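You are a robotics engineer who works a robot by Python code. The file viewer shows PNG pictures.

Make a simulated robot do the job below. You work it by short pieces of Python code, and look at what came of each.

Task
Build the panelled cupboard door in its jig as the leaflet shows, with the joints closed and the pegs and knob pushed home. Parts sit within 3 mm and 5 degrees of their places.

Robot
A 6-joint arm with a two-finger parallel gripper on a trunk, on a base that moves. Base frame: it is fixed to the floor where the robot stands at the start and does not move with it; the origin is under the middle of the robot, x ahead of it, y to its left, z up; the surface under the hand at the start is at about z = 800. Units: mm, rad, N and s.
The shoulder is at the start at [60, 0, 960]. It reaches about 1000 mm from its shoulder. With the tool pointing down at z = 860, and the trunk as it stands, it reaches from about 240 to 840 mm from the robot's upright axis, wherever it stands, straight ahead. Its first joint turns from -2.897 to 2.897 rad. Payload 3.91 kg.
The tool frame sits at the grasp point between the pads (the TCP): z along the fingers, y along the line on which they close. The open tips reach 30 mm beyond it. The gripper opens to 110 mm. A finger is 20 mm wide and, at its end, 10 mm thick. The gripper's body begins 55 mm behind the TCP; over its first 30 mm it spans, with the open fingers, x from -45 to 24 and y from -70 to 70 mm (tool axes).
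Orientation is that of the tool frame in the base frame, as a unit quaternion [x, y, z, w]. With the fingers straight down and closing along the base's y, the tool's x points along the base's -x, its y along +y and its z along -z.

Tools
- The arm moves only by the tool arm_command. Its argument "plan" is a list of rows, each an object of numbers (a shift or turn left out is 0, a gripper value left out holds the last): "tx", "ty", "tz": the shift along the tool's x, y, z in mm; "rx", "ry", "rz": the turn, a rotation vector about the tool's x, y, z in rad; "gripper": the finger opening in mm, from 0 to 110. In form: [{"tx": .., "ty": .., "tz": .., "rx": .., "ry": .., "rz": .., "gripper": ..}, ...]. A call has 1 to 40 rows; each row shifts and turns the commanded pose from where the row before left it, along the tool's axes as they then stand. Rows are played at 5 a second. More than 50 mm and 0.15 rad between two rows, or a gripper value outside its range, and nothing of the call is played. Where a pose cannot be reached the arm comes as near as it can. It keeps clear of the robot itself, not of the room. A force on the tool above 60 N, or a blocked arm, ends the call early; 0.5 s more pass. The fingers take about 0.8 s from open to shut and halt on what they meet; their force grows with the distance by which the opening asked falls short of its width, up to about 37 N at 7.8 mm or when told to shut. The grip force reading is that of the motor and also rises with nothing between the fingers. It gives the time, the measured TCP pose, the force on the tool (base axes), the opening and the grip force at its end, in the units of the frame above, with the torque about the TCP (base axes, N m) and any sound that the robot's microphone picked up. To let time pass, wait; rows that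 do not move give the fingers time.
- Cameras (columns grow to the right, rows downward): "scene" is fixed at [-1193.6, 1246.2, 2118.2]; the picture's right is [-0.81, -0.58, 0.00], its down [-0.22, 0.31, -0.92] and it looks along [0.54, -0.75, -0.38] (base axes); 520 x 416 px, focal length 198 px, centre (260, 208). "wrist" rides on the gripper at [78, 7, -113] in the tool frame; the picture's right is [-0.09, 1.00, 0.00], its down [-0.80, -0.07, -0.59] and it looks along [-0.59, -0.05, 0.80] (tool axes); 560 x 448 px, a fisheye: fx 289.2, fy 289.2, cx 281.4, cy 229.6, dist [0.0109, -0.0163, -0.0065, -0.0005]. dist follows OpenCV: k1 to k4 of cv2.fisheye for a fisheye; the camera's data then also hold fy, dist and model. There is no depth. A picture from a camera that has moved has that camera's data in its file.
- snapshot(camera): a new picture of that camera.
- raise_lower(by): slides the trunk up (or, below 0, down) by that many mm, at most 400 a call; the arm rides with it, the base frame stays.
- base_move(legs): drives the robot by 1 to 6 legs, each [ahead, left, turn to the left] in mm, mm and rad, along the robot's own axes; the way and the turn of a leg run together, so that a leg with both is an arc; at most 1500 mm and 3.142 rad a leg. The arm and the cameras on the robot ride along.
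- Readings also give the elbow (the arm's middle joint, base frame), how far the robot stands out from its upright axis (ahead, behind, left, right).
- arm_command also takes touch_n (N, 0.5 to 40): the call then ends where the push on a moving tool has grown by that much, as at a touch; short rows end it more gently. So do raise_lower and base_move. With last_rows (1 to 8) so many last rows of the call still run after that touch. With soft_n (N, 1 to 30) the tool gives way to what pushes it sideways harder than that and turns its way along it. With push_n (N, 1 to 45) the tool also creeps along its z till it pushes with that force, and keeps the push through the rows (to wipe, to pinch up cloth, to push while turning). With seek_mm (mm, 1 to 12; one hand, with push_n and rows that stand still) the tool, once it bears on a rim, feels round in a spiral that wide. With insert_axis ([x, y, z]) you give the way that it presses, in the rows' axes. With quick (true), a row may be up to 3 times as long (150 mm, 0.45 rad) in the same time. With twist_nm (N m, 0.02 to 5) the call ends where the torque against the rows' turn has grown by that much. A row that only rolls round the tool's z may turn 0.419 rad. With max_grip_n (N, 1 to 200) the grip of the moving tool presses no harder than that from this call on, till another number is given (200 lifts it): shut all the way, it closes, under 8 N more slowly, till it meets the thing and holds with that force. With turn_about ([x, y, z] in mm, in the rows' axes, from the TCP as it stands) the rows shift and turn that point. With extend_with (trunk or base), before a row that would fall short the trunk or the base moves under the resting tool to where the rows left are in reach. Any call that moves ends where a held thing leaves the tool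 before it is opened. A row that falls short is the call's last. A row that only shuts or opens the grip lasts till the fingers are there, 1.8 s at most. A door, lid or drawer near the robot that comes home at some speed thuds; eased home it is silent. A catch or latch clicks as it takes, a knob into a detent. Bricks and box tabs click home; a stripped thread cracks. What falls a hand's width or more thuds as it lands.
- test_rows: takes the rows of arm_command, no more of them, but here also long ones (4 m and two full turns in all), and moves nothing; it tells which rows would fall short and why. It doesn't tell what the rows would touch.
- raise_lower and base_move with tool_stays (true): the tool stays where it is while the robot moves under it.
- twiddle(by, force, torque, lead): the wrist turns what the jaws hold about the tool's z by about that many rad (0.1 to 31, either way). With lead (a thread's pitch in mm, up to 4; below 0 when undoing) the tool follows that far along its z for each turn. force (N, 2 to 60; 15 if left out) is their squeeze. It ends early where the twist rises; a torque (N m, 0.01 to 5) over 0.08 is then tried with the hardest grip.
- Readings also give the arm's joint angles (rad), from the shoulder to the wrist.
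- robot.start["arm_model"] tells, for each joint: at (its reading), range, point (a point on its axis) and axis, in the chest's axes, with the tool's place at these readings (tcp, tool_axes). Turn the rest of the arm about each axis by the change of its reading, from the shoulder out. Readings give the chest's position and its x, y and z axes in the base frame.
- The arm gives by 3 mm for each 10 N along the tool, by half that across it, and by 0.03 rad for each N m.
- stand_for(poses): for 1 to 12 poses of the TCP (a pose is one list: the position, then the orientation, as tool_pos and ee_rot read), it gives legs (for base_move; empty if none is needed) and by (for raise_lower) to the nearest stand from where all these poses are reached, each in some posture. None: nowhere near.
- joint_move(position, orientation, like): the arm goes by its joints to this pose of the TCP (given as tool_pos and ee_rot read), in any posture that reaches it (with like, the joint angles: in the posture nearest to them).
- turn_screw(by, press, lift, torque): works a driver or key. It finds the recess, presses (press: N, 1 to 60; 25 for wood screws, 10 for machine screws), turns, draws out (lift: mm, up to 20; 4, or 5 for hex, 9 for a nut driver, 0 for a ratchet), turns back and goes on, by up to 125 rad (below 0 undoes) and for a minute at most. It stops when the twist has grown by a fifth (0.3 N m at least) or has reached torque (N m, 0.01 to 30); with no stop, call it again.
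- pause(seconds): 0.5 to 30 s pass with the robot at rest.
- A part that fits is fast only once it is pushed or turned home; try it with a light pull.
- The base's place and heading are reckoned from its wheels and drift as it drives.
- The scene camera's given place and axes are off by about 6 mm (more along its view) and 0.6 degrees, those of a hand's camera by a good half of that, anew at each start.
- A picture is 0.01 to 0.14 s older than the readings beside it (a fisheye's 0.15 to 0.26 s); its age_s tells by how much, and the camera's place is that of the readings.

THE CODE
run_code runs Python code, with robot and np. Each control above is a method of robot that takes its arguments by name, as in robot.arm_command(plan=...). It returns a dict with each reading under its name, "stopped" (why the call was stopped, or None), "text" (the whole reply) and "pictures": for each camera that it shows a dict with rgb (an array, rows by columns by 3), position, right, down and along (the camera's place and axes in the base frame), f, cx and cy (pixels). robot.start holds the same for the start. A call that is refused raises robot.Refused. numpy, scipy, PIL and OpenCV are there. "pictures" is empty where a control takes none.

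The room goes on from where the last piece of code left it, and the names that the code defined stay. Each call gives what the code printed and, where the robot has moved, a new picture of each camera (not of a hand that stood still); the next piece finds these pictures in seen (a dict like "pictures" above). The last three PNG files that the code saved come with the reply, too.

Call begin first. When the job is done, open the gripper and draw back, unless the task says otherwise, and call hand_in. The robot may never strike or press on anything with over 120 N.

Request:
begin()

```text
The code runs in /workdir/runs/start0.
time_s: 0.0
tool_pos: [382.1, -268.0, 1159.1]
ee_rot: [0.0, 1.0, 0.0, 0.0]
ft_force: [-0.2, 0.2, 0.0]
wrist_torque: [0.0, -0.03, 0.01]
width: 110.3
finger_force: 0.1
joint angles: [0.536, 0.234, 0.0, 1.269, 0.0, 1.639, -0.536]
elbow: [105.6, -26.0, 1391.6]
trunk travel left (down, up): [-375.0, 165.0]
robot x, y, heading: [1.6, -0.9, -0.0]
stands out: [461.0, 280.0, 280.0, 338.0]
chest position: [0.3, -0.8, 960.9]
chest axes: [[1.0, 0.0, -0.0004], [0.0, 1.0, 0.0006], [0.0004, -0.0006, 1.0]]
at 0 s; pictures: scene, wrist
```

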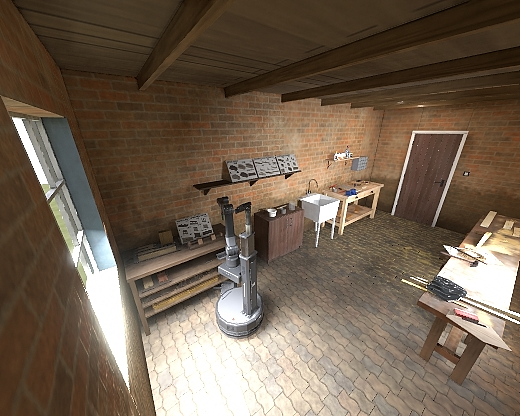

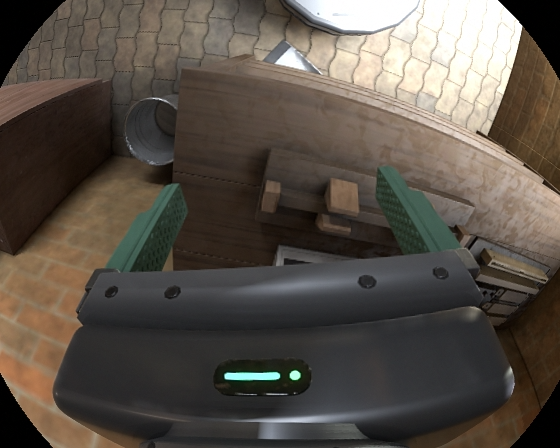

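```python
from PIL import Image
import cv2
s=robot.start
for k,v in s.items():
    if k!='pictures': print(k,v)
for k,p in s['pictures'].items():
    print(k,{a:b for a,b in p.items() if a!='rgb'})
im=s['pictures']['scene']['rgb']
Image.fromarray(im[170:330,110:290]).resize((1080,960),Image.LANCZOS).save('a.png')
im=s['pictures']['wrist']['rgb']
Image.fromarray(im).resize((1120,896),Image.LANCZOS).save('b.png')
```

```text
stopped None
text time_s: 0.0
tool_pos: [382.1, -268.0, 1159.1]
ee_rot: [0.0, 1.0, 0.0, 0.0]
ft_force: [-0.2, 0.2, 0.0]
wrist_torque: [0.0, -0.03, 0.01]
width: 110.3
finger_force: 0.1
joint angles: [0.536, 0.234, 0.0, 1.269, 0.0, 1.639, -0.536]
elbow: [105.6, -26.0, 1391.6]
trunk travel left (down, up): [-375.0, 165.0]
robot x, y, heading: [1.6, -0.9, -0.0]
stands out: [461.0, 280.0, 280.0, 338.0]
chest position: [0.3, -0.8, 960.9]
chest axes: [[1.0, 0.0, -0.0004], [0.0, 1.0, 0.0006], [0.0004, -0.0006, 1.0]]
time_s 0.0
tool_pos [382.1, -268.0, 1159.1]
ee_rot [0.0, 1.0, 0.0, 0.0]
ft_force [-0.2, 0.2, 0.0]
wrist_torque [0.0, -0.03, 0.01]
width 110.3
finger_force 0.1
joint angles [0.536, 0.234, 0.0, 1.269, 0.0, 1.639, -0.536]
elbow [105.6, -26.0, 1391.6]
trunk travel left (down, up) [-375.0, 165.0]
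robot x, y, heading [1.6, -0.9, -0.0]
stands out [461.0, 280.0, 280.0, 338.0]
chest position [0.3, -0.8, 960.9]
chest axes [[1.0, 0.0, -0.0004], [0.0, 1.0, 0.0006], [0.0004, -0.0006, 1.0]]
arm_model {'at': [0.53529, 0.23353, 0.0, 1.26868, 0.0, 1.63956, -0.53512], 'range': [[-2.86234, 2.86234], [-1.46608, 2.05949], [0.0, 0.0], [0.03491, 2.6529], [-2.86234, 2.86234], [-2.00713, 2.00713], [-3.00197, 3.00197]], 'point': [[59.7, 0.5, -179.9], [59.6, 0.6, 0.1], [85.2, -14.5, 125.7], [103.2, -25.0, 430.1], [205.0, -85.4, 388.2], [381.9, -266.0, 405.2], [381.9, -266.0, 335.2]], 'axis': [[0.0004, -0.0006, -1.0], [0.51, 0.8601, -0.0003], [0.0, 0.0, 0.0], [0.51, 0.8601, -0.0003], [0.8581, -0.5088, 0.0693], [0.5101, 0.8601, -0.0004], [0.0003, -0.0007, -1.0]], 'slides': [False, False, False, False, False, False, False], 'tcp': [381.9, -266.1, 200.2], 'tool_axes': [[-1.0, 0.0, -0.0003], [0.0, 1.0, -0.0007], [0.0003, -0.0007, -1.0]]}
scene {'position': array([-1193.6,  1246.2,  2118.2]), 'right': array([-0.8142, -0.5806,  0.    ]), 'down': array([-0.221 ,  0.3099, -0.9247]), 'along': array([ 0.5369, -0.7528, -0.3807]), 'f': 197.7, 'cx': 260.0, 'cy': 208.0, 'age_s': 0.066}
wrist {'position': array([ 303.5, -259.5, 1272.2]), 'right': array([8.89e-02, 9.96e-01, 4.00e-04]), 'down': array([ 0.8018, -0.0718,  0.5932]), 'along': array([ 0.5909, -0.0524, -0.8051]), 'f': 289.2, 'cx': 281.4, 'cy': 229.6, 'fy': 289.2, 'dist': array([ 0.0109, -0.0163, -0.0065, -0.0005]), 'model': 'fisheye', 'age_s': 0.227}
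at 0 s; pictures: a.png, b.png
```

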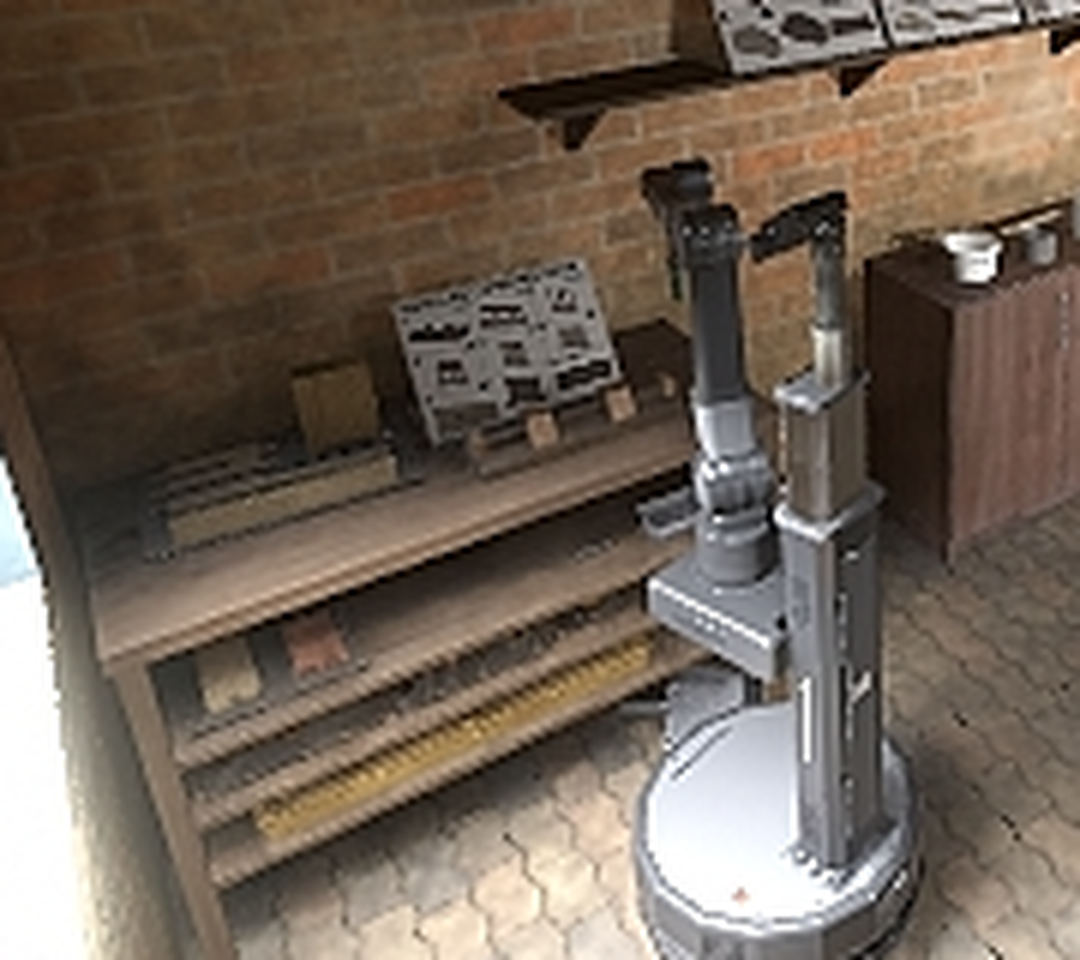

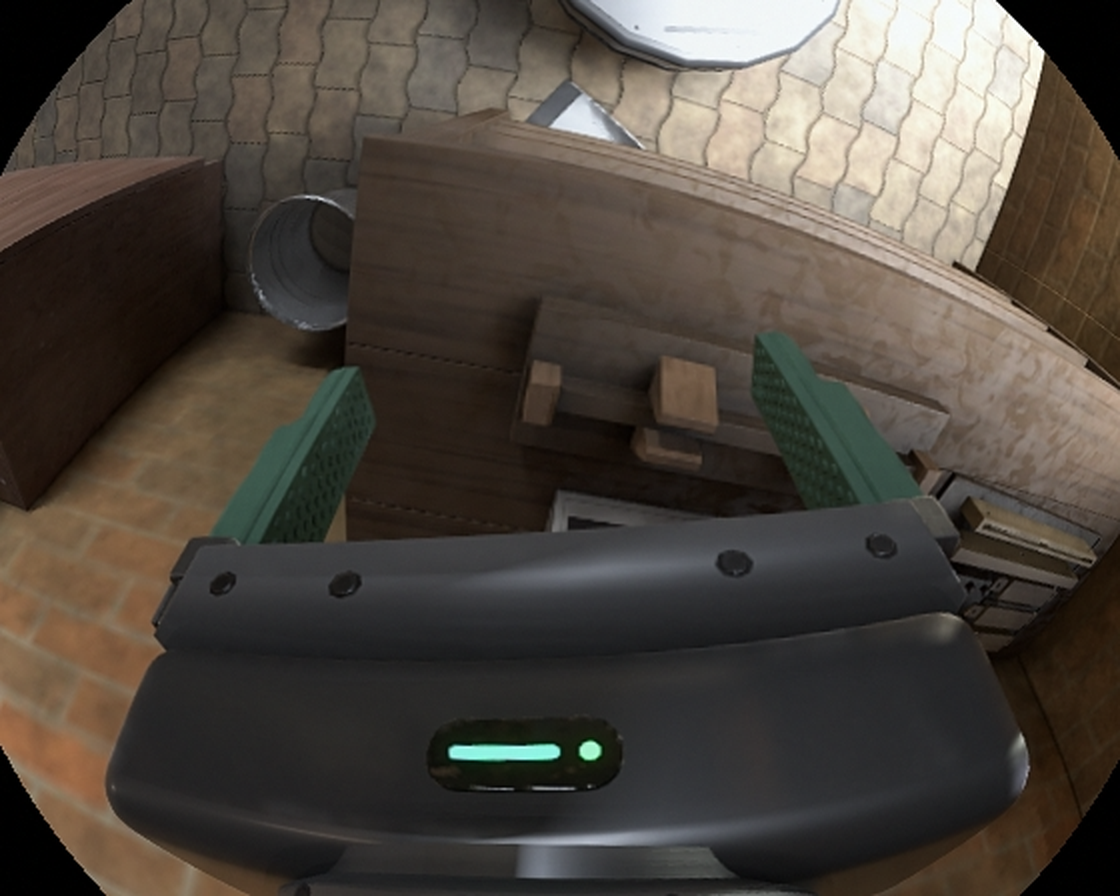

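```python
from scipy.spatial.transform import Rotation as Rot
np.set_printoptions(precision=2,suppress=True,linewidth=160)
def ray(p,u,v):
    x=(u-p['cx'])/p['f']; y=(v-p['cy'])/p.get('fy',p['f'])
    if p.get('model')=='fisheye':
        k=p['dist']; rd=np.hypot(x,y); th=rd
        for i in range(20):
            f=th*(1+k[0]*th**2+k[1]*th**4+k[2]*th**6+k[3]*th**8)-rd
            df=1+3*k[0]*th**2+5*k[1]*th**4+7*k[2]*th**6+9*k[3]*th**8
            th-=f/df
        s=np.sin(th)/max(rd,1e-9); d=np.array([x*s,y*s,np.cos(th)])
    else:
        d=np.array([x,y,1.]); d/=np.linalg.norm(d)
    return d[0]*p['right']+d[1]*p['down']+d[2]*p['along']
def hit(p,u,v,val,ax=2):
    d=ray(p,u,v); o=np.array(p['position']); return o+d*(val-o[ax])/d[ax]
def proj(p,X):
    X=np.asarray(X,float); D=X-p['position']
    x=D@p['right']; y=D@p['down']; z=D@p['along']
    if p.get('model')=='fisheye':
        k=p['dist']; r=np.hypot(x,y); th=np.arctan2(r,z)
        td=th*(1+k[0]*th**2+k[1]*th**4+k[2]*th**6+k[3]*th**8)
        td=np.where(th>1.35,50,td)
        s=td/np.maximum(r,1e-9)
        return np.stack([p['cx']+p['f']*x*s,p['cy']+p['fy']*y*s],-1)
    return np.stack([p['cx']+p['f']*x/z,p['cy']+p['f']*y/z],-1)
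sc=s['pictures']['scene']; w=s['pictures']['wrist']
def S(u,v): return (110+u/6-0.5,170+v/6-0.5)
for n,(u,v) in dict(benchFL=(108,665),leafBL=(435,445),leafBR=(620,385),jigL=(480,480),trayFL=(140,565),trayFR=(430,480),trayBL=(130,480),benchBR=(665,320)).items():
    print(n,hit(sc,*S(u,v),800))
for n,(u,v) in dict(benchFR=(364,140),jigFR=(542,298),jigBR=(510,442),jigFL=(950,412),leaf=(556,492),trayFR=(950,472),trayFL=(1105,540)).items():
    print(n,hit(w,u/2,v/2,800))
```

```text
benchFL [642.88 787.33 800.  ]
leafBL [776.42 119.88 800.  ]
leafBR [ 655.58 -264.95  800.  ]
jigL [597.12 143.8  800.  ]
trayFL [859.34 645.61 800.  ]
trayFR [675.83 199.93 800.  ]
trayBL [1148.06  536.67  800.  ]
benchBR [ 808.77 -549.33  800.  ]
benchFR [ 318.81 -420.89  800.  ]
jigFR [ 477.05 -292.74  800.  ]
jigBR [ 624.21 -340.67  800.  ]
jigFL [623.32 147.94 800.  ]
leaf [ 692.42 -301.24  800.  ]
trayFR [711.59 179.   800.  ]
trayFL [916.13 662.45 800.  ]
at 0 s; pictures: none, as the robot has not moved
```

```python
last=dict(s); LOG=[]
def upd(r):
    global last
    last=r; LOG.append({k:v for k,v in r.items() if k!='pictures'}); return r
def cur():
    return np.array(last['tool_pos'],float), Rot.from_quat(last['ee_rot'])
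def brief(r=None):
    r=r or last
    print('t',r['time_s'],'pos',r['tool_pos'],'q',r['ee_rot'],'F',r['ft_force'],'T',r['wrist_torque'],'w',r['width'],'gf',r['finger_force'],'STOP' if r['stopped'] else '',r['stopped'] or '')
    for l in r['text'].split('\n'):
        if not any(l.startswith(k) for k in ['time_s','tool_pos','ee_rot','ft_force','wrist_torque','width','finger_force','joint angles','elbow','trunk travel','robot x','stands out','chest ']): print('   |',l)
def rows_to(p0,R0,p1,R1,step=40,rstep=0.12,grip=None):
    rv=(R0.inv()*R1).as_rotvec()
    n=max(1,int(np.ceil(max(np.linalg.norm(p1-p0)/step,np.linalg.norm(rv)/rstep))))
    rows=[]; R=R0
    for i in range(n):
        d=R.inv().apply((p1-p0)/n); r=rv/n
        row=dict(tx=float(d[0]),ty=float(d[1]),tz=float(d[2]),rx=float(r[0]),ry=float(r[1]),rz=float(r[2]))
        if grip is not None: row['gripper']=grip
        rows.append(row); R=R*Rot.from_rotvec(r)
    return rows
def move(p1,R1=None,step=40,rstep=0.12,grip=None,test=True,**kw):
    p0,R0=cur(); p1=np.array(p1,float); R1=R1 or R0
    rows=rows_to(p0,R0,p1,R1,step,rstep,grip)
    for i in range(0,len(rows),40):
        r=upd(robot.arm_command(plan=rows[i:i+40],**kw))
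        if r['stopped']: break
    brief(r); return r
def test(p1,R1=None):
    p0,R0=cur(); p1=np.array(p1,float); R1=R1 or R0
    r=robot.test_rows(plan=rows_to(p0,R0,p1,R1,50,0.15)); print(r['text']); return r
RD=Rot.from_quat([0,1,0,0])
def Rz(a): return Rot.from_euler('z',a,degrees=True)
def Ry(a): return Rot.from_euler('y',a,degrees=True)
def Rx(a): return Rot.from_euler('x',a,degrees=True)
def ori(yaw,pitch=0): return Rz(yaw)*Ry(-pitch)*RD   # pitch>0: fingers point forward
CAMT=np.array([78,7,-113.])
def virt(p,dirv,up,f=700,W=1000,H=800,gain=1.0):
    z=np.array(dirv,float); z/=np.linalg.norm(z); x=np.cross(z,up); x/=np.linalg.norm(x); y=np.cross(z,x)
    u,v=np.meshgrid(np.arange(W)-W/2,np.arange(H)-H/2)
    X=p['position']+(u[...,None]*x+v[...,None]*y+f*z)
    m=proj(p,X).astype(np.float32)
    im=cv2.remap(p['rgb'],m[...,0],m[...,1],cv2.INTER_CUBIC)
    vp=dict(position=p['position'],right=x,down=y,along=z,f=f,cx=W/2,cy=H/2,rgb=np.clip(im*gain,0,255).astype(np.uint8))
    return vp
def save(im,n): Image.fromarray(im).save(n)
def snap():
    r=robot.snapshot(camera='wrist'); return r['pictures']['wrist']
R1=ori(-15,35)
cam=np.array([430,0,1200.])
p1=cam-R1.apply(CAMT); print(p1)
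test(p1,R1)
```

```text
[ 552.51  -40.07 1152.17]
every row is in reach
at 0 s; pictures: scene, wrist
```

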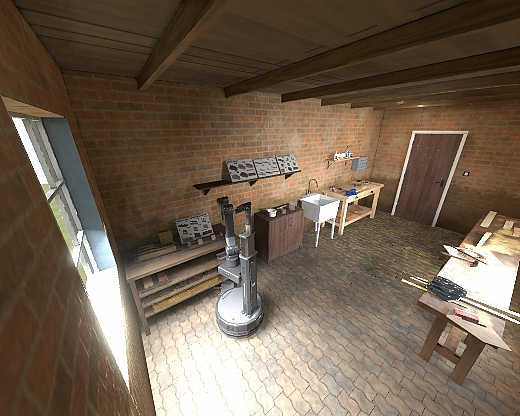

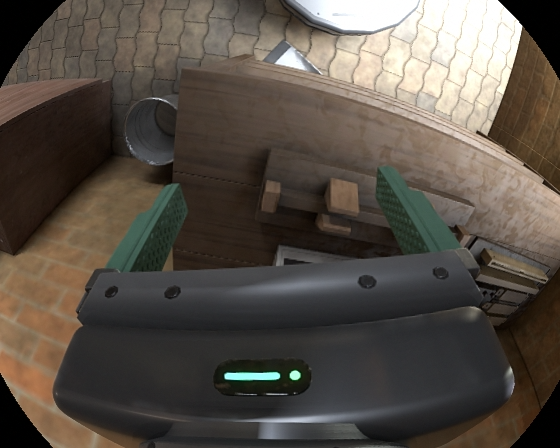

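```python
r=move(p1,R1)
p=snap(); P={}; P['leaf0']=p
v=virt(p,R1.apply([-0.25,0,1]),[0,0,1],f=600,W=1200,H=900); save(v['rgb'],'a.png')
```

```text
t 2.2 pos [553.1, -37.2, 1152.5] q [0.124, 0.945, -0.039, 0.299] F [0.1, 0.2, 0.4] T [0.02, 0.0, -0.01] w 110.3 gf 0.1  
   | joints allow a turn about the tool's z of: [2.443, -3.491]
at 2 s; pictures: scene, wrist, a.png
```

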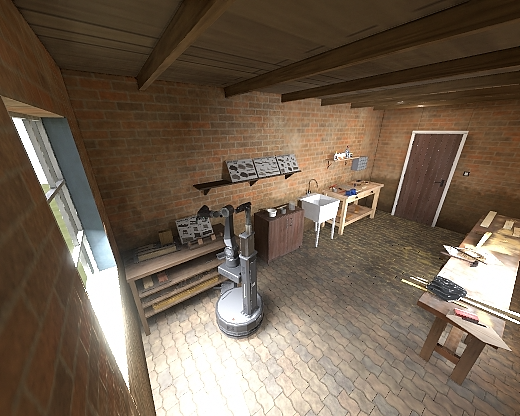

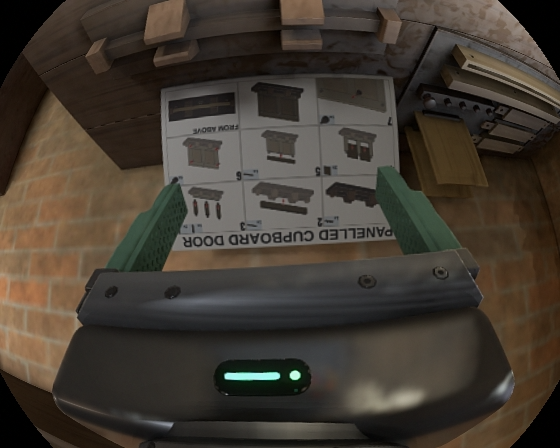

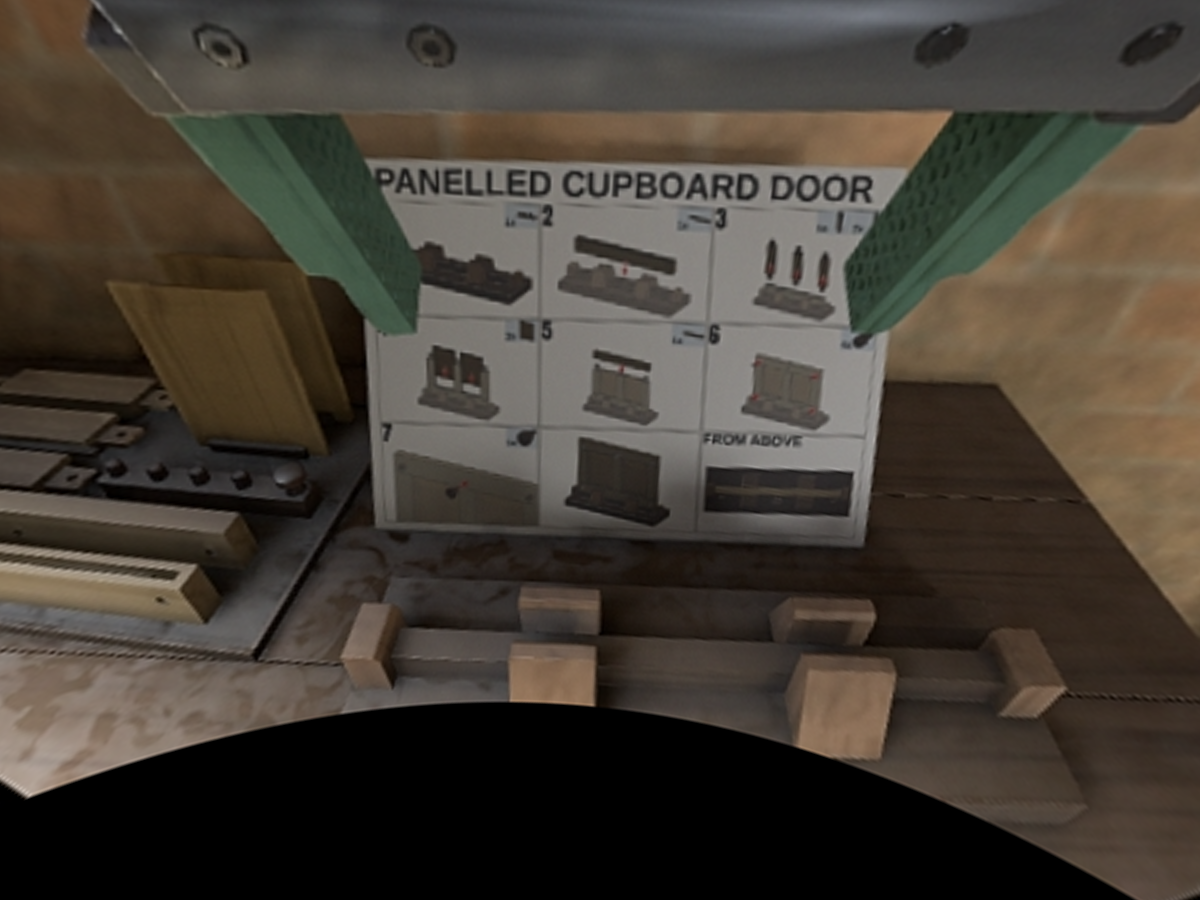

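```python
BL=hit(v,376,527,800); BR=hit(v,863,546,800); print(BL,BR,np.linalg.norm(BL-BR))
ex=(BR-BL)/np.linalg.norm(BR-BL)
# top-left lies in plane through BL perpendicular to ex
d=ray(v,367,158); o=v['position']; t=((BL-o)@ex)/(d@ex); print(o+t*d)
for uv in [(544,204),(716,209),(540,530),(697,537)]: print(ray(v,*uv))
# use width of two verticals
d1=ray(v,367,158); d2=ray(v,897,168)
A=np.stack([d1,-d2],1); t=np.linalg.lstsq(A,BL-BR,rcond=None)[0]; TL=o+t[0]*d1; TR=o+t[1]*d2; print(TL,TR)
print(np.degrees(np.arctan2(ex[0],-ex[1])))
```

```text
[824.89 102.73 800.  ] [ 694.2  -301.28  800.  ] 424.6218514523146
[ 985.3    50.84 1059.03]
[ 0.93 -0.16 -0.32]
[ 0.85 -0.41 -0.32]
[ 0.66 -0.08 -0.75]
[ 0.58 -0.32 -0.75]
[ 985.56   50.86 1058.97] [ 854.5  -353.02 1057.54]
-17.925280982919467
at 2 s; pictures: none, as the robot has not moved
```

```python
ey=(TL-BL)/np.linalg.norm(TL-BL); nn=np.cross(ex,ey); print(nn)
def leafview(a,b,dist=210,pitch=40):
    C=BL+ex*a+ey*b; R=ori(-18,pitch); cam=C+nn*dist
    return cam-R.apply(CAMT),R
def plane_img(p,O,e1,e2,w,h,sc,gain=1.0):
    u,vv=np.meshgrid(np.arange(int(w*sc))/sc,np.arange(int(h*sc))/sc)
    X=O+u[...,None]*e1+vv[...,None]*e2
    m=proj(p,X).astype(np.float32)
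    im=cv2.remap(p['rgb'],m[...,0],m[...,1],cv2.INTER_CUBIC)
    return np.clip(im*gain,0,255).astype(np.uint8)
for i,a in enumerate([75,212,350]):
    pp,R=leafview(a,215)
    r=move(pp,R)
    if r['stopped']: break
    p=snap(); P['leafT%d'%i]=p
    save(plane_img(p,BL+ex*(a-95)+ey*300,ex,-ey,190,215,5,1.4),'abc'[i]+'.png')
```

```text
[-0.8   0.26  0.55]
t 5.0 pos [869.4, 0.8, 1057.1] q [0.147, 0.928, -0.053, 0.338] F [0.3, -1.3, -0.4] T [0.02, 0.04, 0.0] w 110.3 gf 0.0  
   | joints allow a turn about the tool's z of: [2.443, -3.491]
t 6.6 pos [828.1, -130.2, 1061.2] q [0.147, 0.928, -0.053, 0.338] F [-0.1, 0.2, -1.1] T [0.03, 0.03, 0.04] w 110.3 gf 0.2  
   | joints allow a turn about the tool's z of: [2.618, -3.316]
t 7.9 pos [785.1, -260.3, 1056.8] q [0.148, 0.928, -0.052, 0.338] F [0.4, -0.1, 0.2] T [-0.03, -0.03, -0.01] w 110.3 gf 0.1  
   | joints allow a turn about the tool's z of: [2.793, -2.967]
at 8 s; pictures: scene, wrist, a.png, b.png, c.png
```

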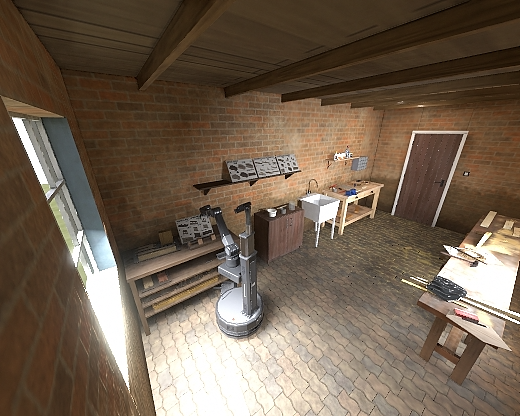

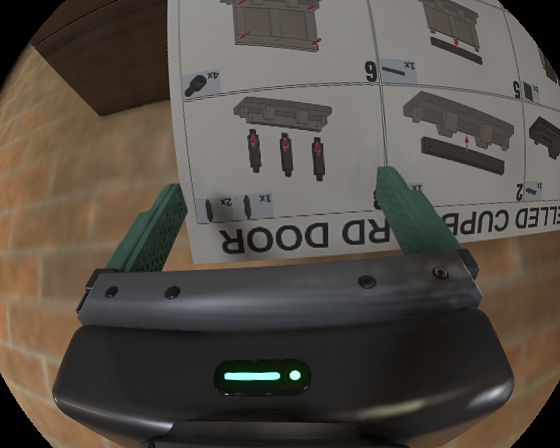

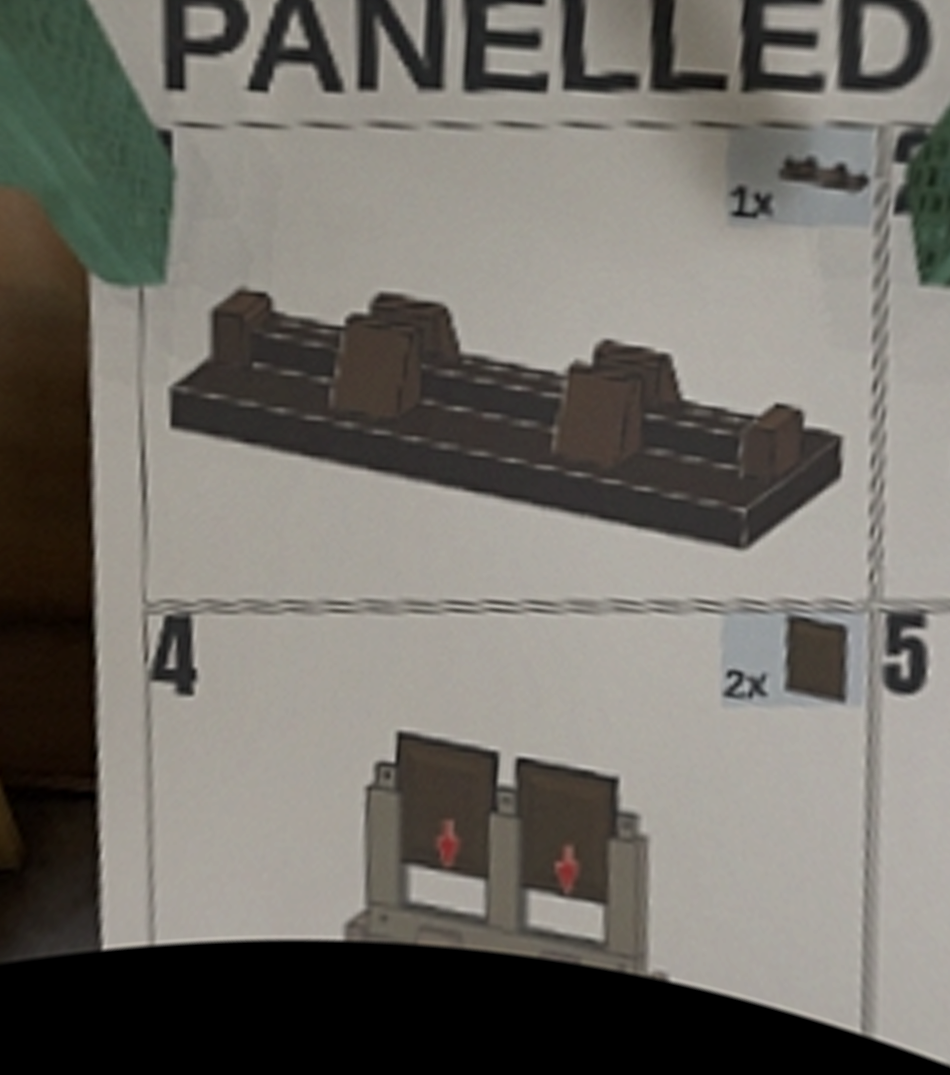

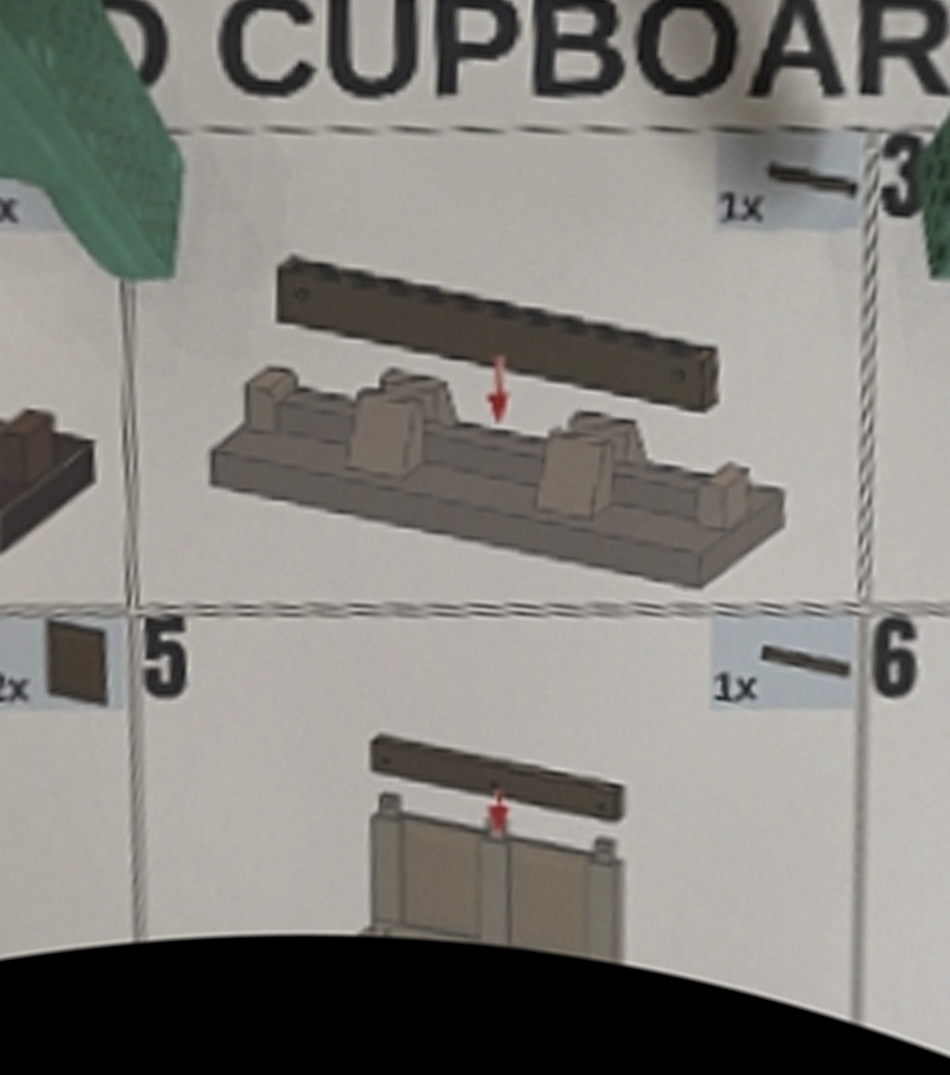

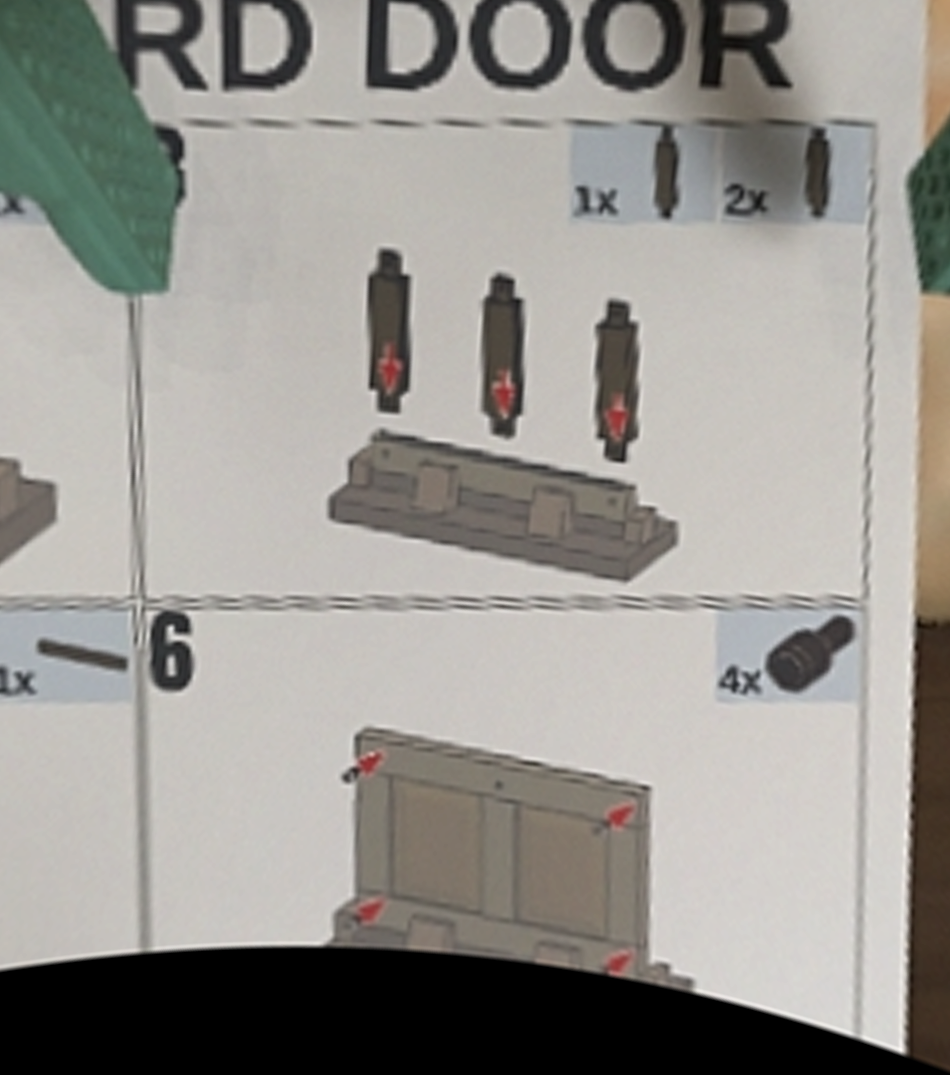

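```python
for i,a in [(2,350),(1,212),(0,75)]:
    pp,R=leafview(a,100,215)
    print(pp)
    r=move(pp,R)
    if r['stopped']: break
    p=snap(); P['leafM%d'%i]=p
    save(plane_img(p,BL+ex*(a-85)+ey*190,ex,-ey,170,190,6,1.5),'abc'[i]+'.png')
```

```text
[ 721.53 -239.2   964.76]
t 8.8 pos [719.2, -238.7, 964.4] q [0.147, 0.929, -0.056, 0.336] F [0.3, -0.8, -0.2] T [-0.03, 0.03, -0.03] w 110.3 gf 0.0  
   | joints allow a turn about the tool's z of: [2.793, -3.142]
[ 764.   -107.9   964.76]
t 10.1 pos [765.9, -107.3, 964.0] q [0.149, 0.929, -0.054, 0.335] F [-1.0, 0.5, -0.4] T [-0.02, 0.02, -0.01] w 110.3 gf 0.0  
   | joints allow a turn about the tool's z of: [2.269, -3.665]
[806.16  22.45 964.76]
t 11.3 pos [805.0, 23.7, 965.7] q [0.146, 0.927, -0.054, 0.34] F [-0.3, -0.1, 0.0] T [0.03, 0.0, 0.0] w 110.3 gf 0.1  
   | joints allow a turn about the tool's z of: [2.094, -3.84]
at 11 s; pictures: scene, wrist, c.png, b.png, a.png
```

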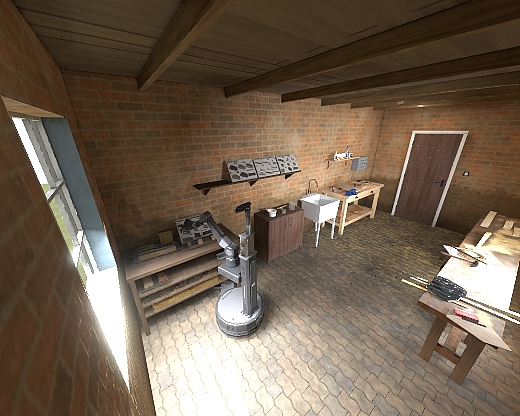

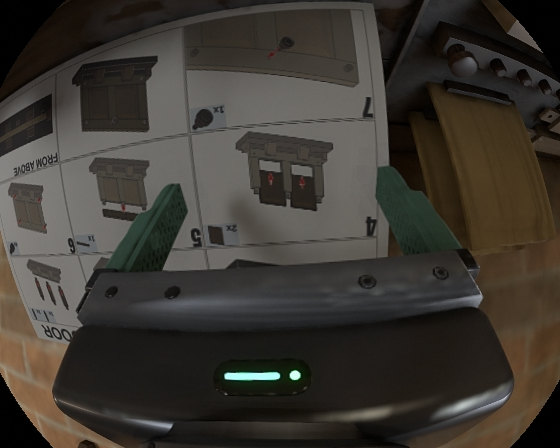

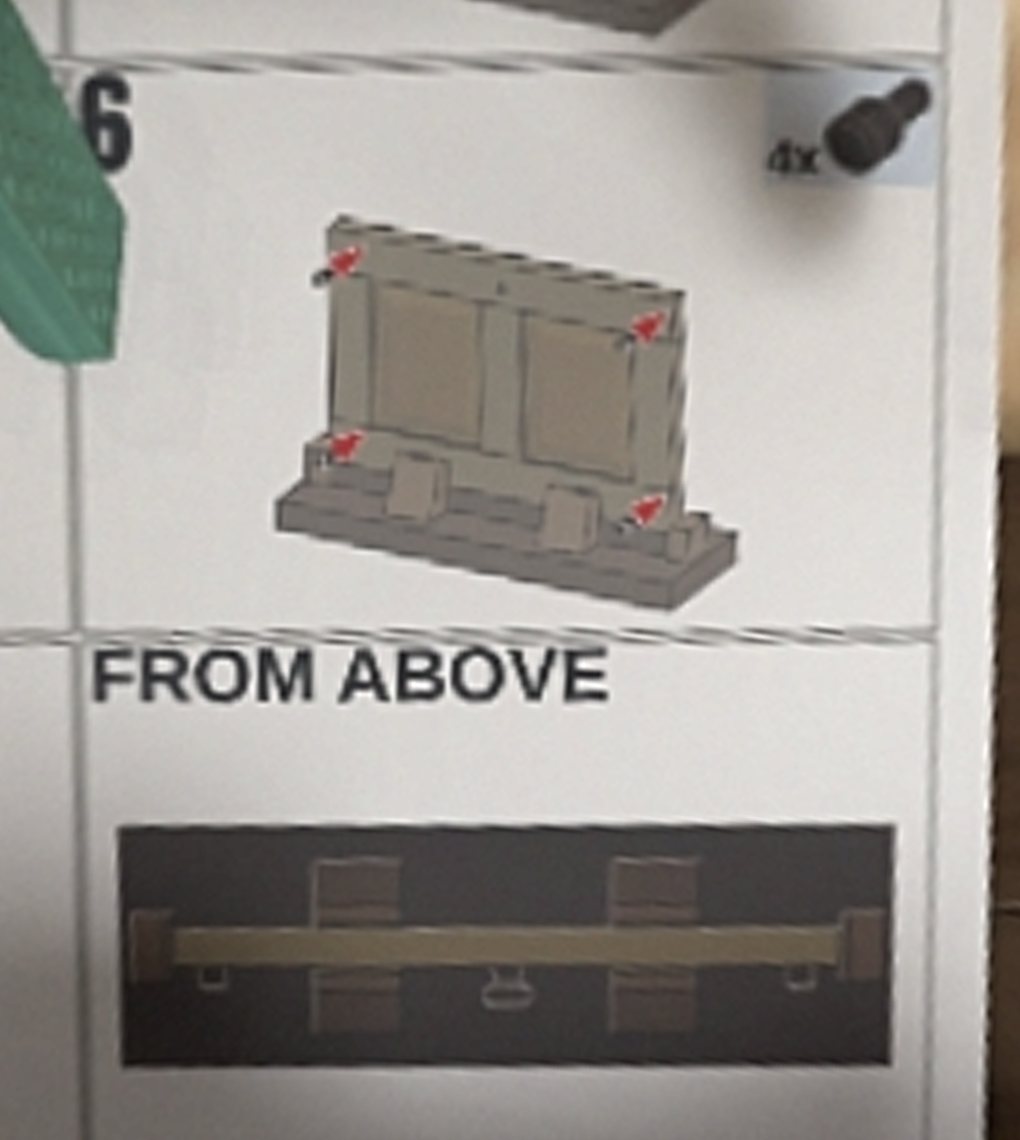

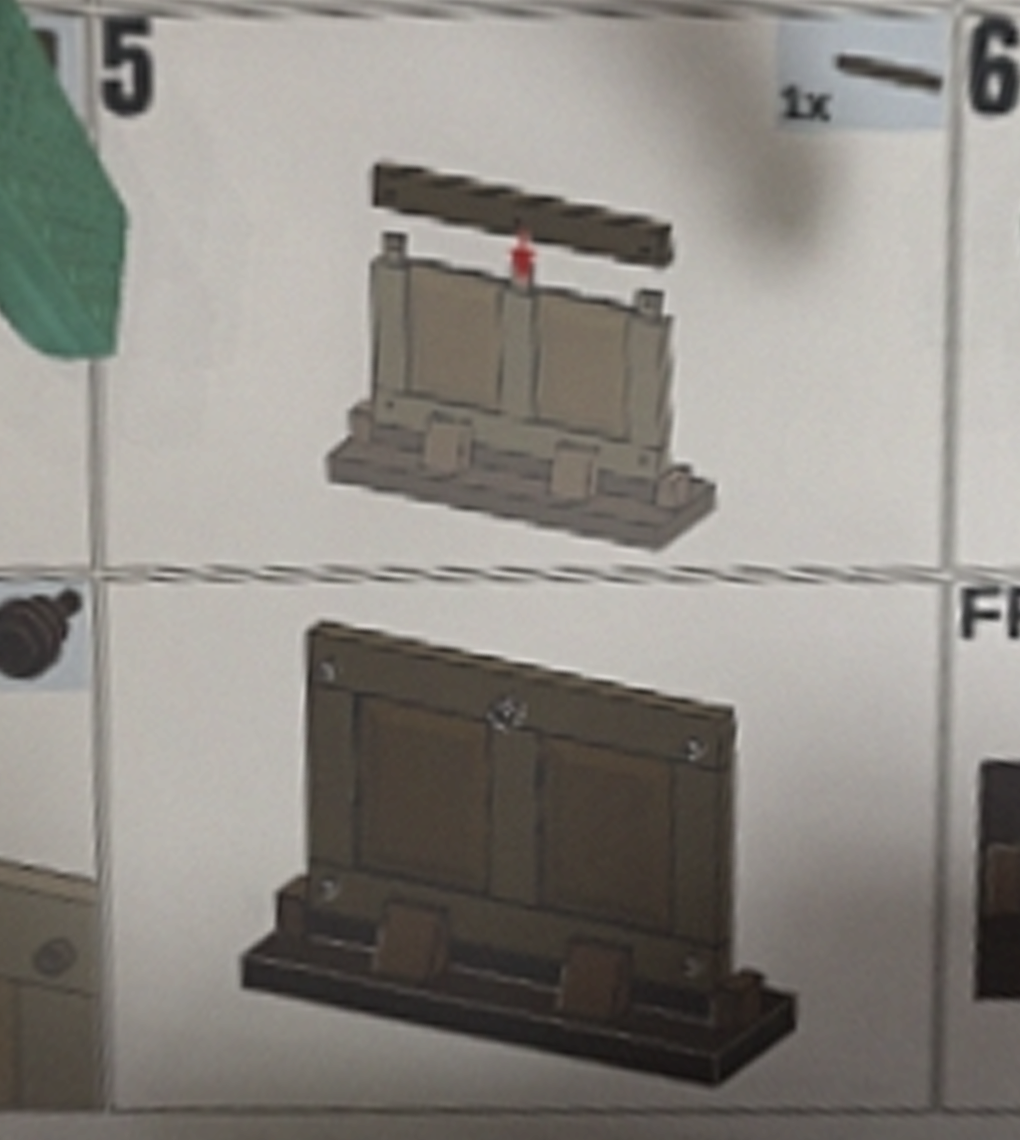

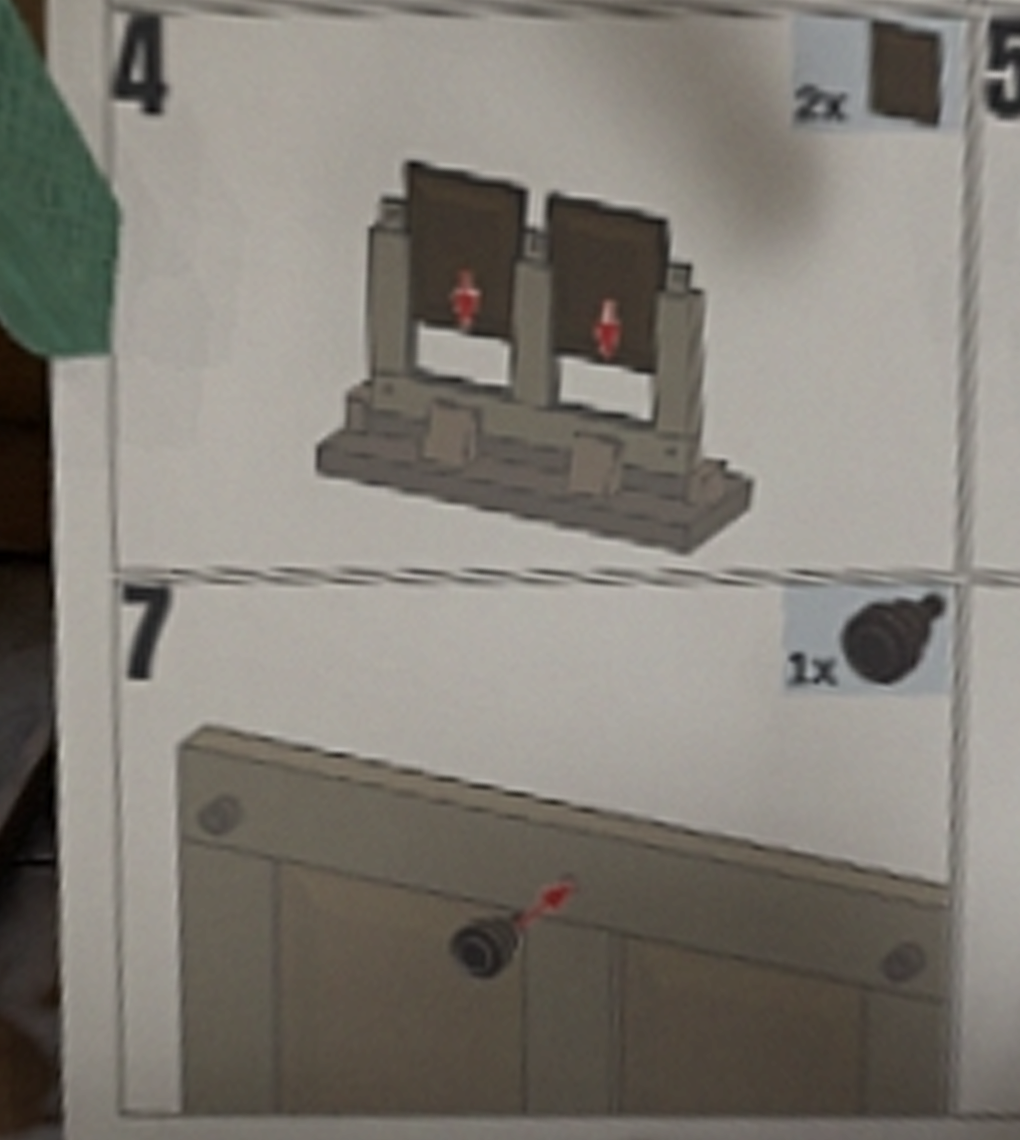

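```python
r=move([720,50,1100],ori(-15,20))
R=ori(-10,10)
test([720,380,1100],R)
r=move([720,380,1100],R)
p=snap(); P['tray0']=p
v=virt(p,R.apply([-0.3,0,1]),[0,0,1],f=650,W=1300,H=900,gain=1.3); save(v['rgb'],'a.png')
```

```text
t 13.5 pos [719.5, 47.7, 1099.8] q [0.126, 0.977, -0.024, 0.172] F [-0.3, -0.3, 0.2] T [0.02, 0.02, -0.01] w 110.3 gf 0.1  
   | joints allow a turn about the tool's z of: [2.443, -3.491]
would fall short: row 7 (row 7: joint 3 at its end (1 is at the shoulder); short by 34.0 mm and 0.017 rad; the last pose is in reach with the trunk moved by 50.0 mm; with extend_with the robot looks for a place from which the rows are in reach)
t 15.7 pos [720.3, 348.1, 1100.3] q [0.092, 0.991, -0.008, 0.099] F [0.3, 0.4, -0.9] T [-0.01, 0.02, -0.01] w 110.3 gf 0.1  
   | out of reach, approached as far as the arm can: row 9 (row 9: joint 3 at its end (1 is at the shoulder); short by 34.0 mm and 0.017 rad)
   | joints allow a turn about the tool's z of: [2.094, -3.665]
at 16 s; pictures: scene, wrist, a.png
```

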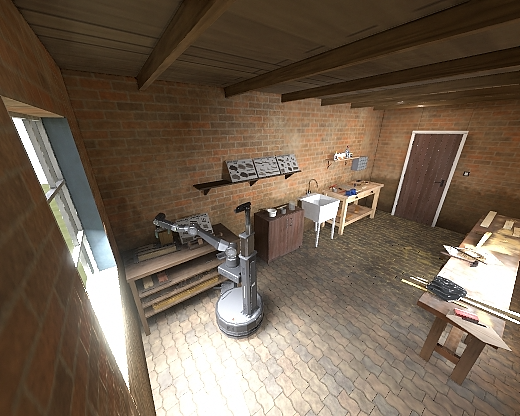

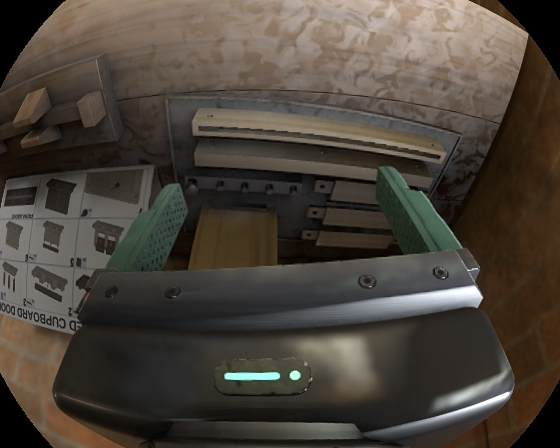

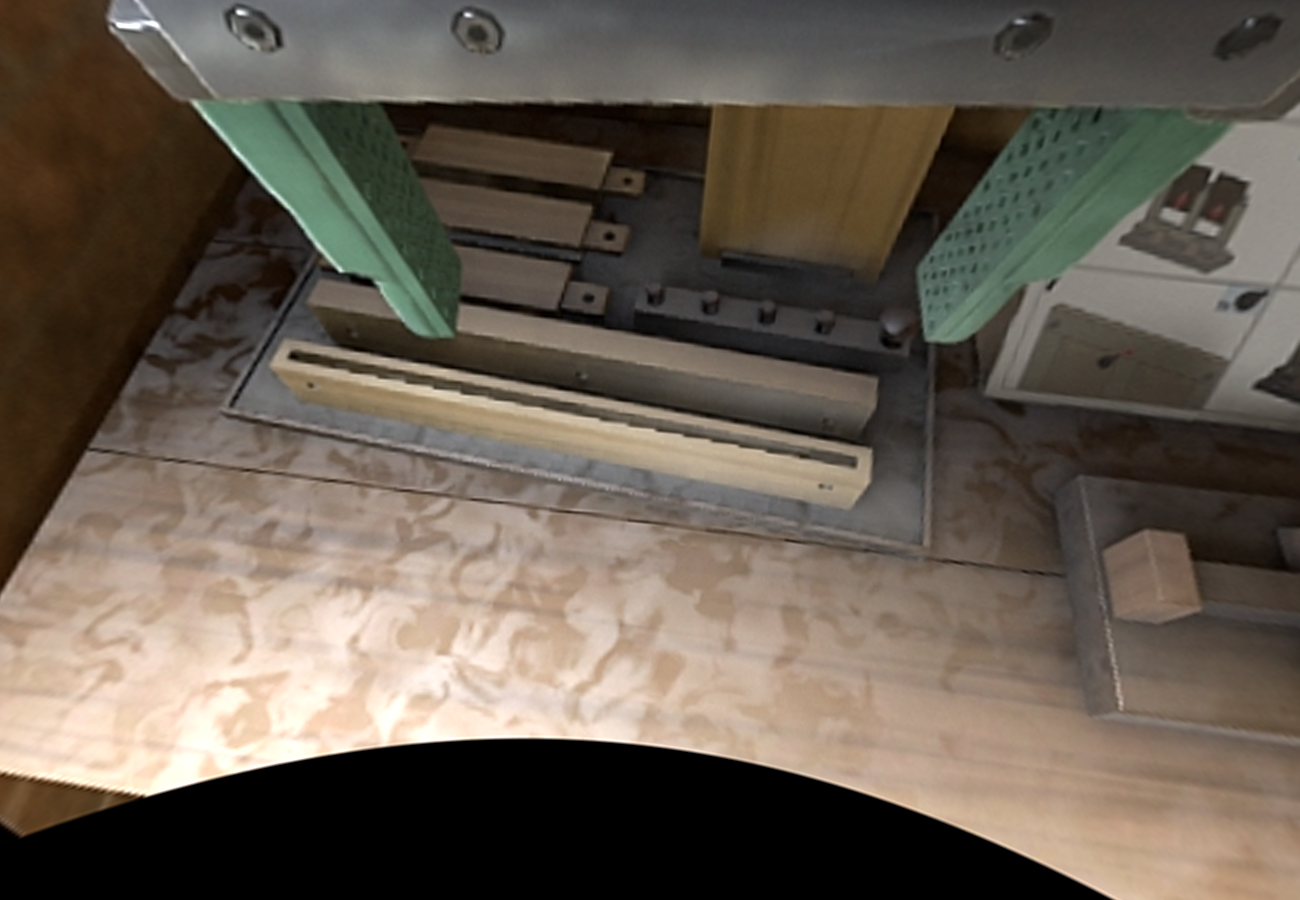

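```python
for n,(u,vv,z) in dict(trayFR=(925,552,803),trayFL=(222,412,803),trayBR=(938,215,803),st1R=(852,508,803),st1L=(300,402,803),panBL=(700,252,803),panBR=(875,280,803),r1=(590,296,812),r2=(608,236,812),r3=(626,182,812),knob=(895,325,840),jigFL=(1092,715,830),jigBL=(1080,477,830),benchF=(0,772,800),benchF2=(120,793,800),benchL1=(0,600,800),benchL2=(245,180,800)).items():
    print(n,hit(v,u,vv,z))
for uv in [(364,140),(600,160),(800,228),(1000,310)]: print(hit(w,uv[0]/2,uv[1]/2,800))
print(last['text'])
```

```text
trayFR [716.9  180.28 803.  ]
trayFL [898.09 625.68 803.  ]
trayBR [989.81  65.53 803.  ]
st1R [753.19 216.11 803.  ]
st1L [896.97 572.73 803.  ]
panBL [984.4  267.45 803.  ]
panBR [932.58 139.37 803.  ]
r1 [947.76 360.07 812.  ]
r2 [1005.12  338.04  812.  ]
r3 [1062.23  314.53  812.  ]
knob [863.4  160.78 840.  ]
jigFL [611.26 139.45 830.  ]
jigBL [739.48  82.09 830.  ]
benchF [686.76 720.13 800.  ]
benchF2 [664.79 653.83 800.  ]
benchL1 [786.68 745.4  800.  ]
benchL2 [1135.32  635.23  800.  ]
[ 318.81 -420.89  800.  ]
[ 361.85 -235.17  800.  ]
[423.27 -66.1  800.  ]
[497.17 184.35 800.  ]
time_s: 15.7
tool_pos: [720.3, 348.1, 1100.3]
ee_rot: [0.092, 0.991, -0.008, 0.099]
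ft_force: [0.3, 0.4, -0.9]
wrist_torque: [-0.01, 0.02, -0.01]
width: 110.3
finger_force: 0.1
joint angles: [-0.609, 1.107, 0.0, 0.056, -0.145, 1.833, 0.749]
elbow: [355.1, 208.0, 1195.8]
out of reach, approached as far as the arm can: row 9 (row 9: joint 3 at its end (1 is at the shoulder); short by 34.0 mm and 0.017 rad)
joints allow a turn about the tool's z of: [2.094, -3.665]
trunk travel left (down, up): [-375.0, 165.0]
robot x, y, heading: [1.6, -0.9, -0.0]
stands out: [755.0, 280.0, 460.0, 280.0]
chest position: [0.5, 1.8, 960.3]
chest axes: [[1.0, 0.0, -0.0017], [0.0, 1.0, -0.0014], [0.0017, 0.0014, 1.0]]
at 16 s; pictures: none, as the robot has not moved
```

```python
print('dustpan',hit(w,285,41,20),hit(w,320,73,20),'bench leg?',hit(w,250,56,0),'wall',hit(w,490,130,0),hit(w,521,32,0))
r=move([400,330,1130],ori(-10,-10))
p=snap(); P['floor']=p
def ortho(p,x0,x1,y0,y1,z,sc=2,gain=1.2,yaw=0,grid=None):
    # picture up = +x', left = +y'
    e1=Rz(yaw).apply([0,-1,0]); e2=Rz(yaw).apply([-1,0,0]); O=Rz(yaw).apply([x1,y1,z])
    im=plane_img(p,O,e1,e2,y1-y0,x1-x0,sc,gain).copy()
    if grid:
        for x in range(int(np.ceil(x0/grid)*grid),int(x1)+1,grid):
            vv=int(round((x1-x)*sc)); cv2.line(im,(0,vv),(12,vv),(0,255,255),1); cv2.putText(im,str(x),(14,vv+4),0,0.4,(0,255,255),1)
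        for y in range(int(np.ceil(y0/grid)*grid),int(y1)+1,grid):
            uu=int(round((y1-y)*sc)); cv2.line(im,(uu,0),(uu,12),(0,255,255),1); cv2.putText(im,str(y),(uu-12,24),0,0.4,(0,255,255),1)
    return im
save(ortho(p,-300,800,-400,1300,0,0.7,1,-18,100),'a.png')
```

```text
dustpan [ 284.46 -242.73   20.  ] [ 432.13 -109.5    20.  ] bench leg? [ 334.39 -392.54    0.  ] wall [681.66 819.4    0.  ] [  76.77 1012.47    0.  ]
t 17.9 pos [399.6, 330.1, 1132.4] q [0.087, 0.992, 0.008, -0.086] F [0.0, -0.1, 0.2] T [0.0, -0.01, -0.03] w 110.3 gf 0.1  
   | joints allow a turn about the tool's z of: [1.92, -4.014]
at 18 s; pictures: scene, wrist, a.png
```

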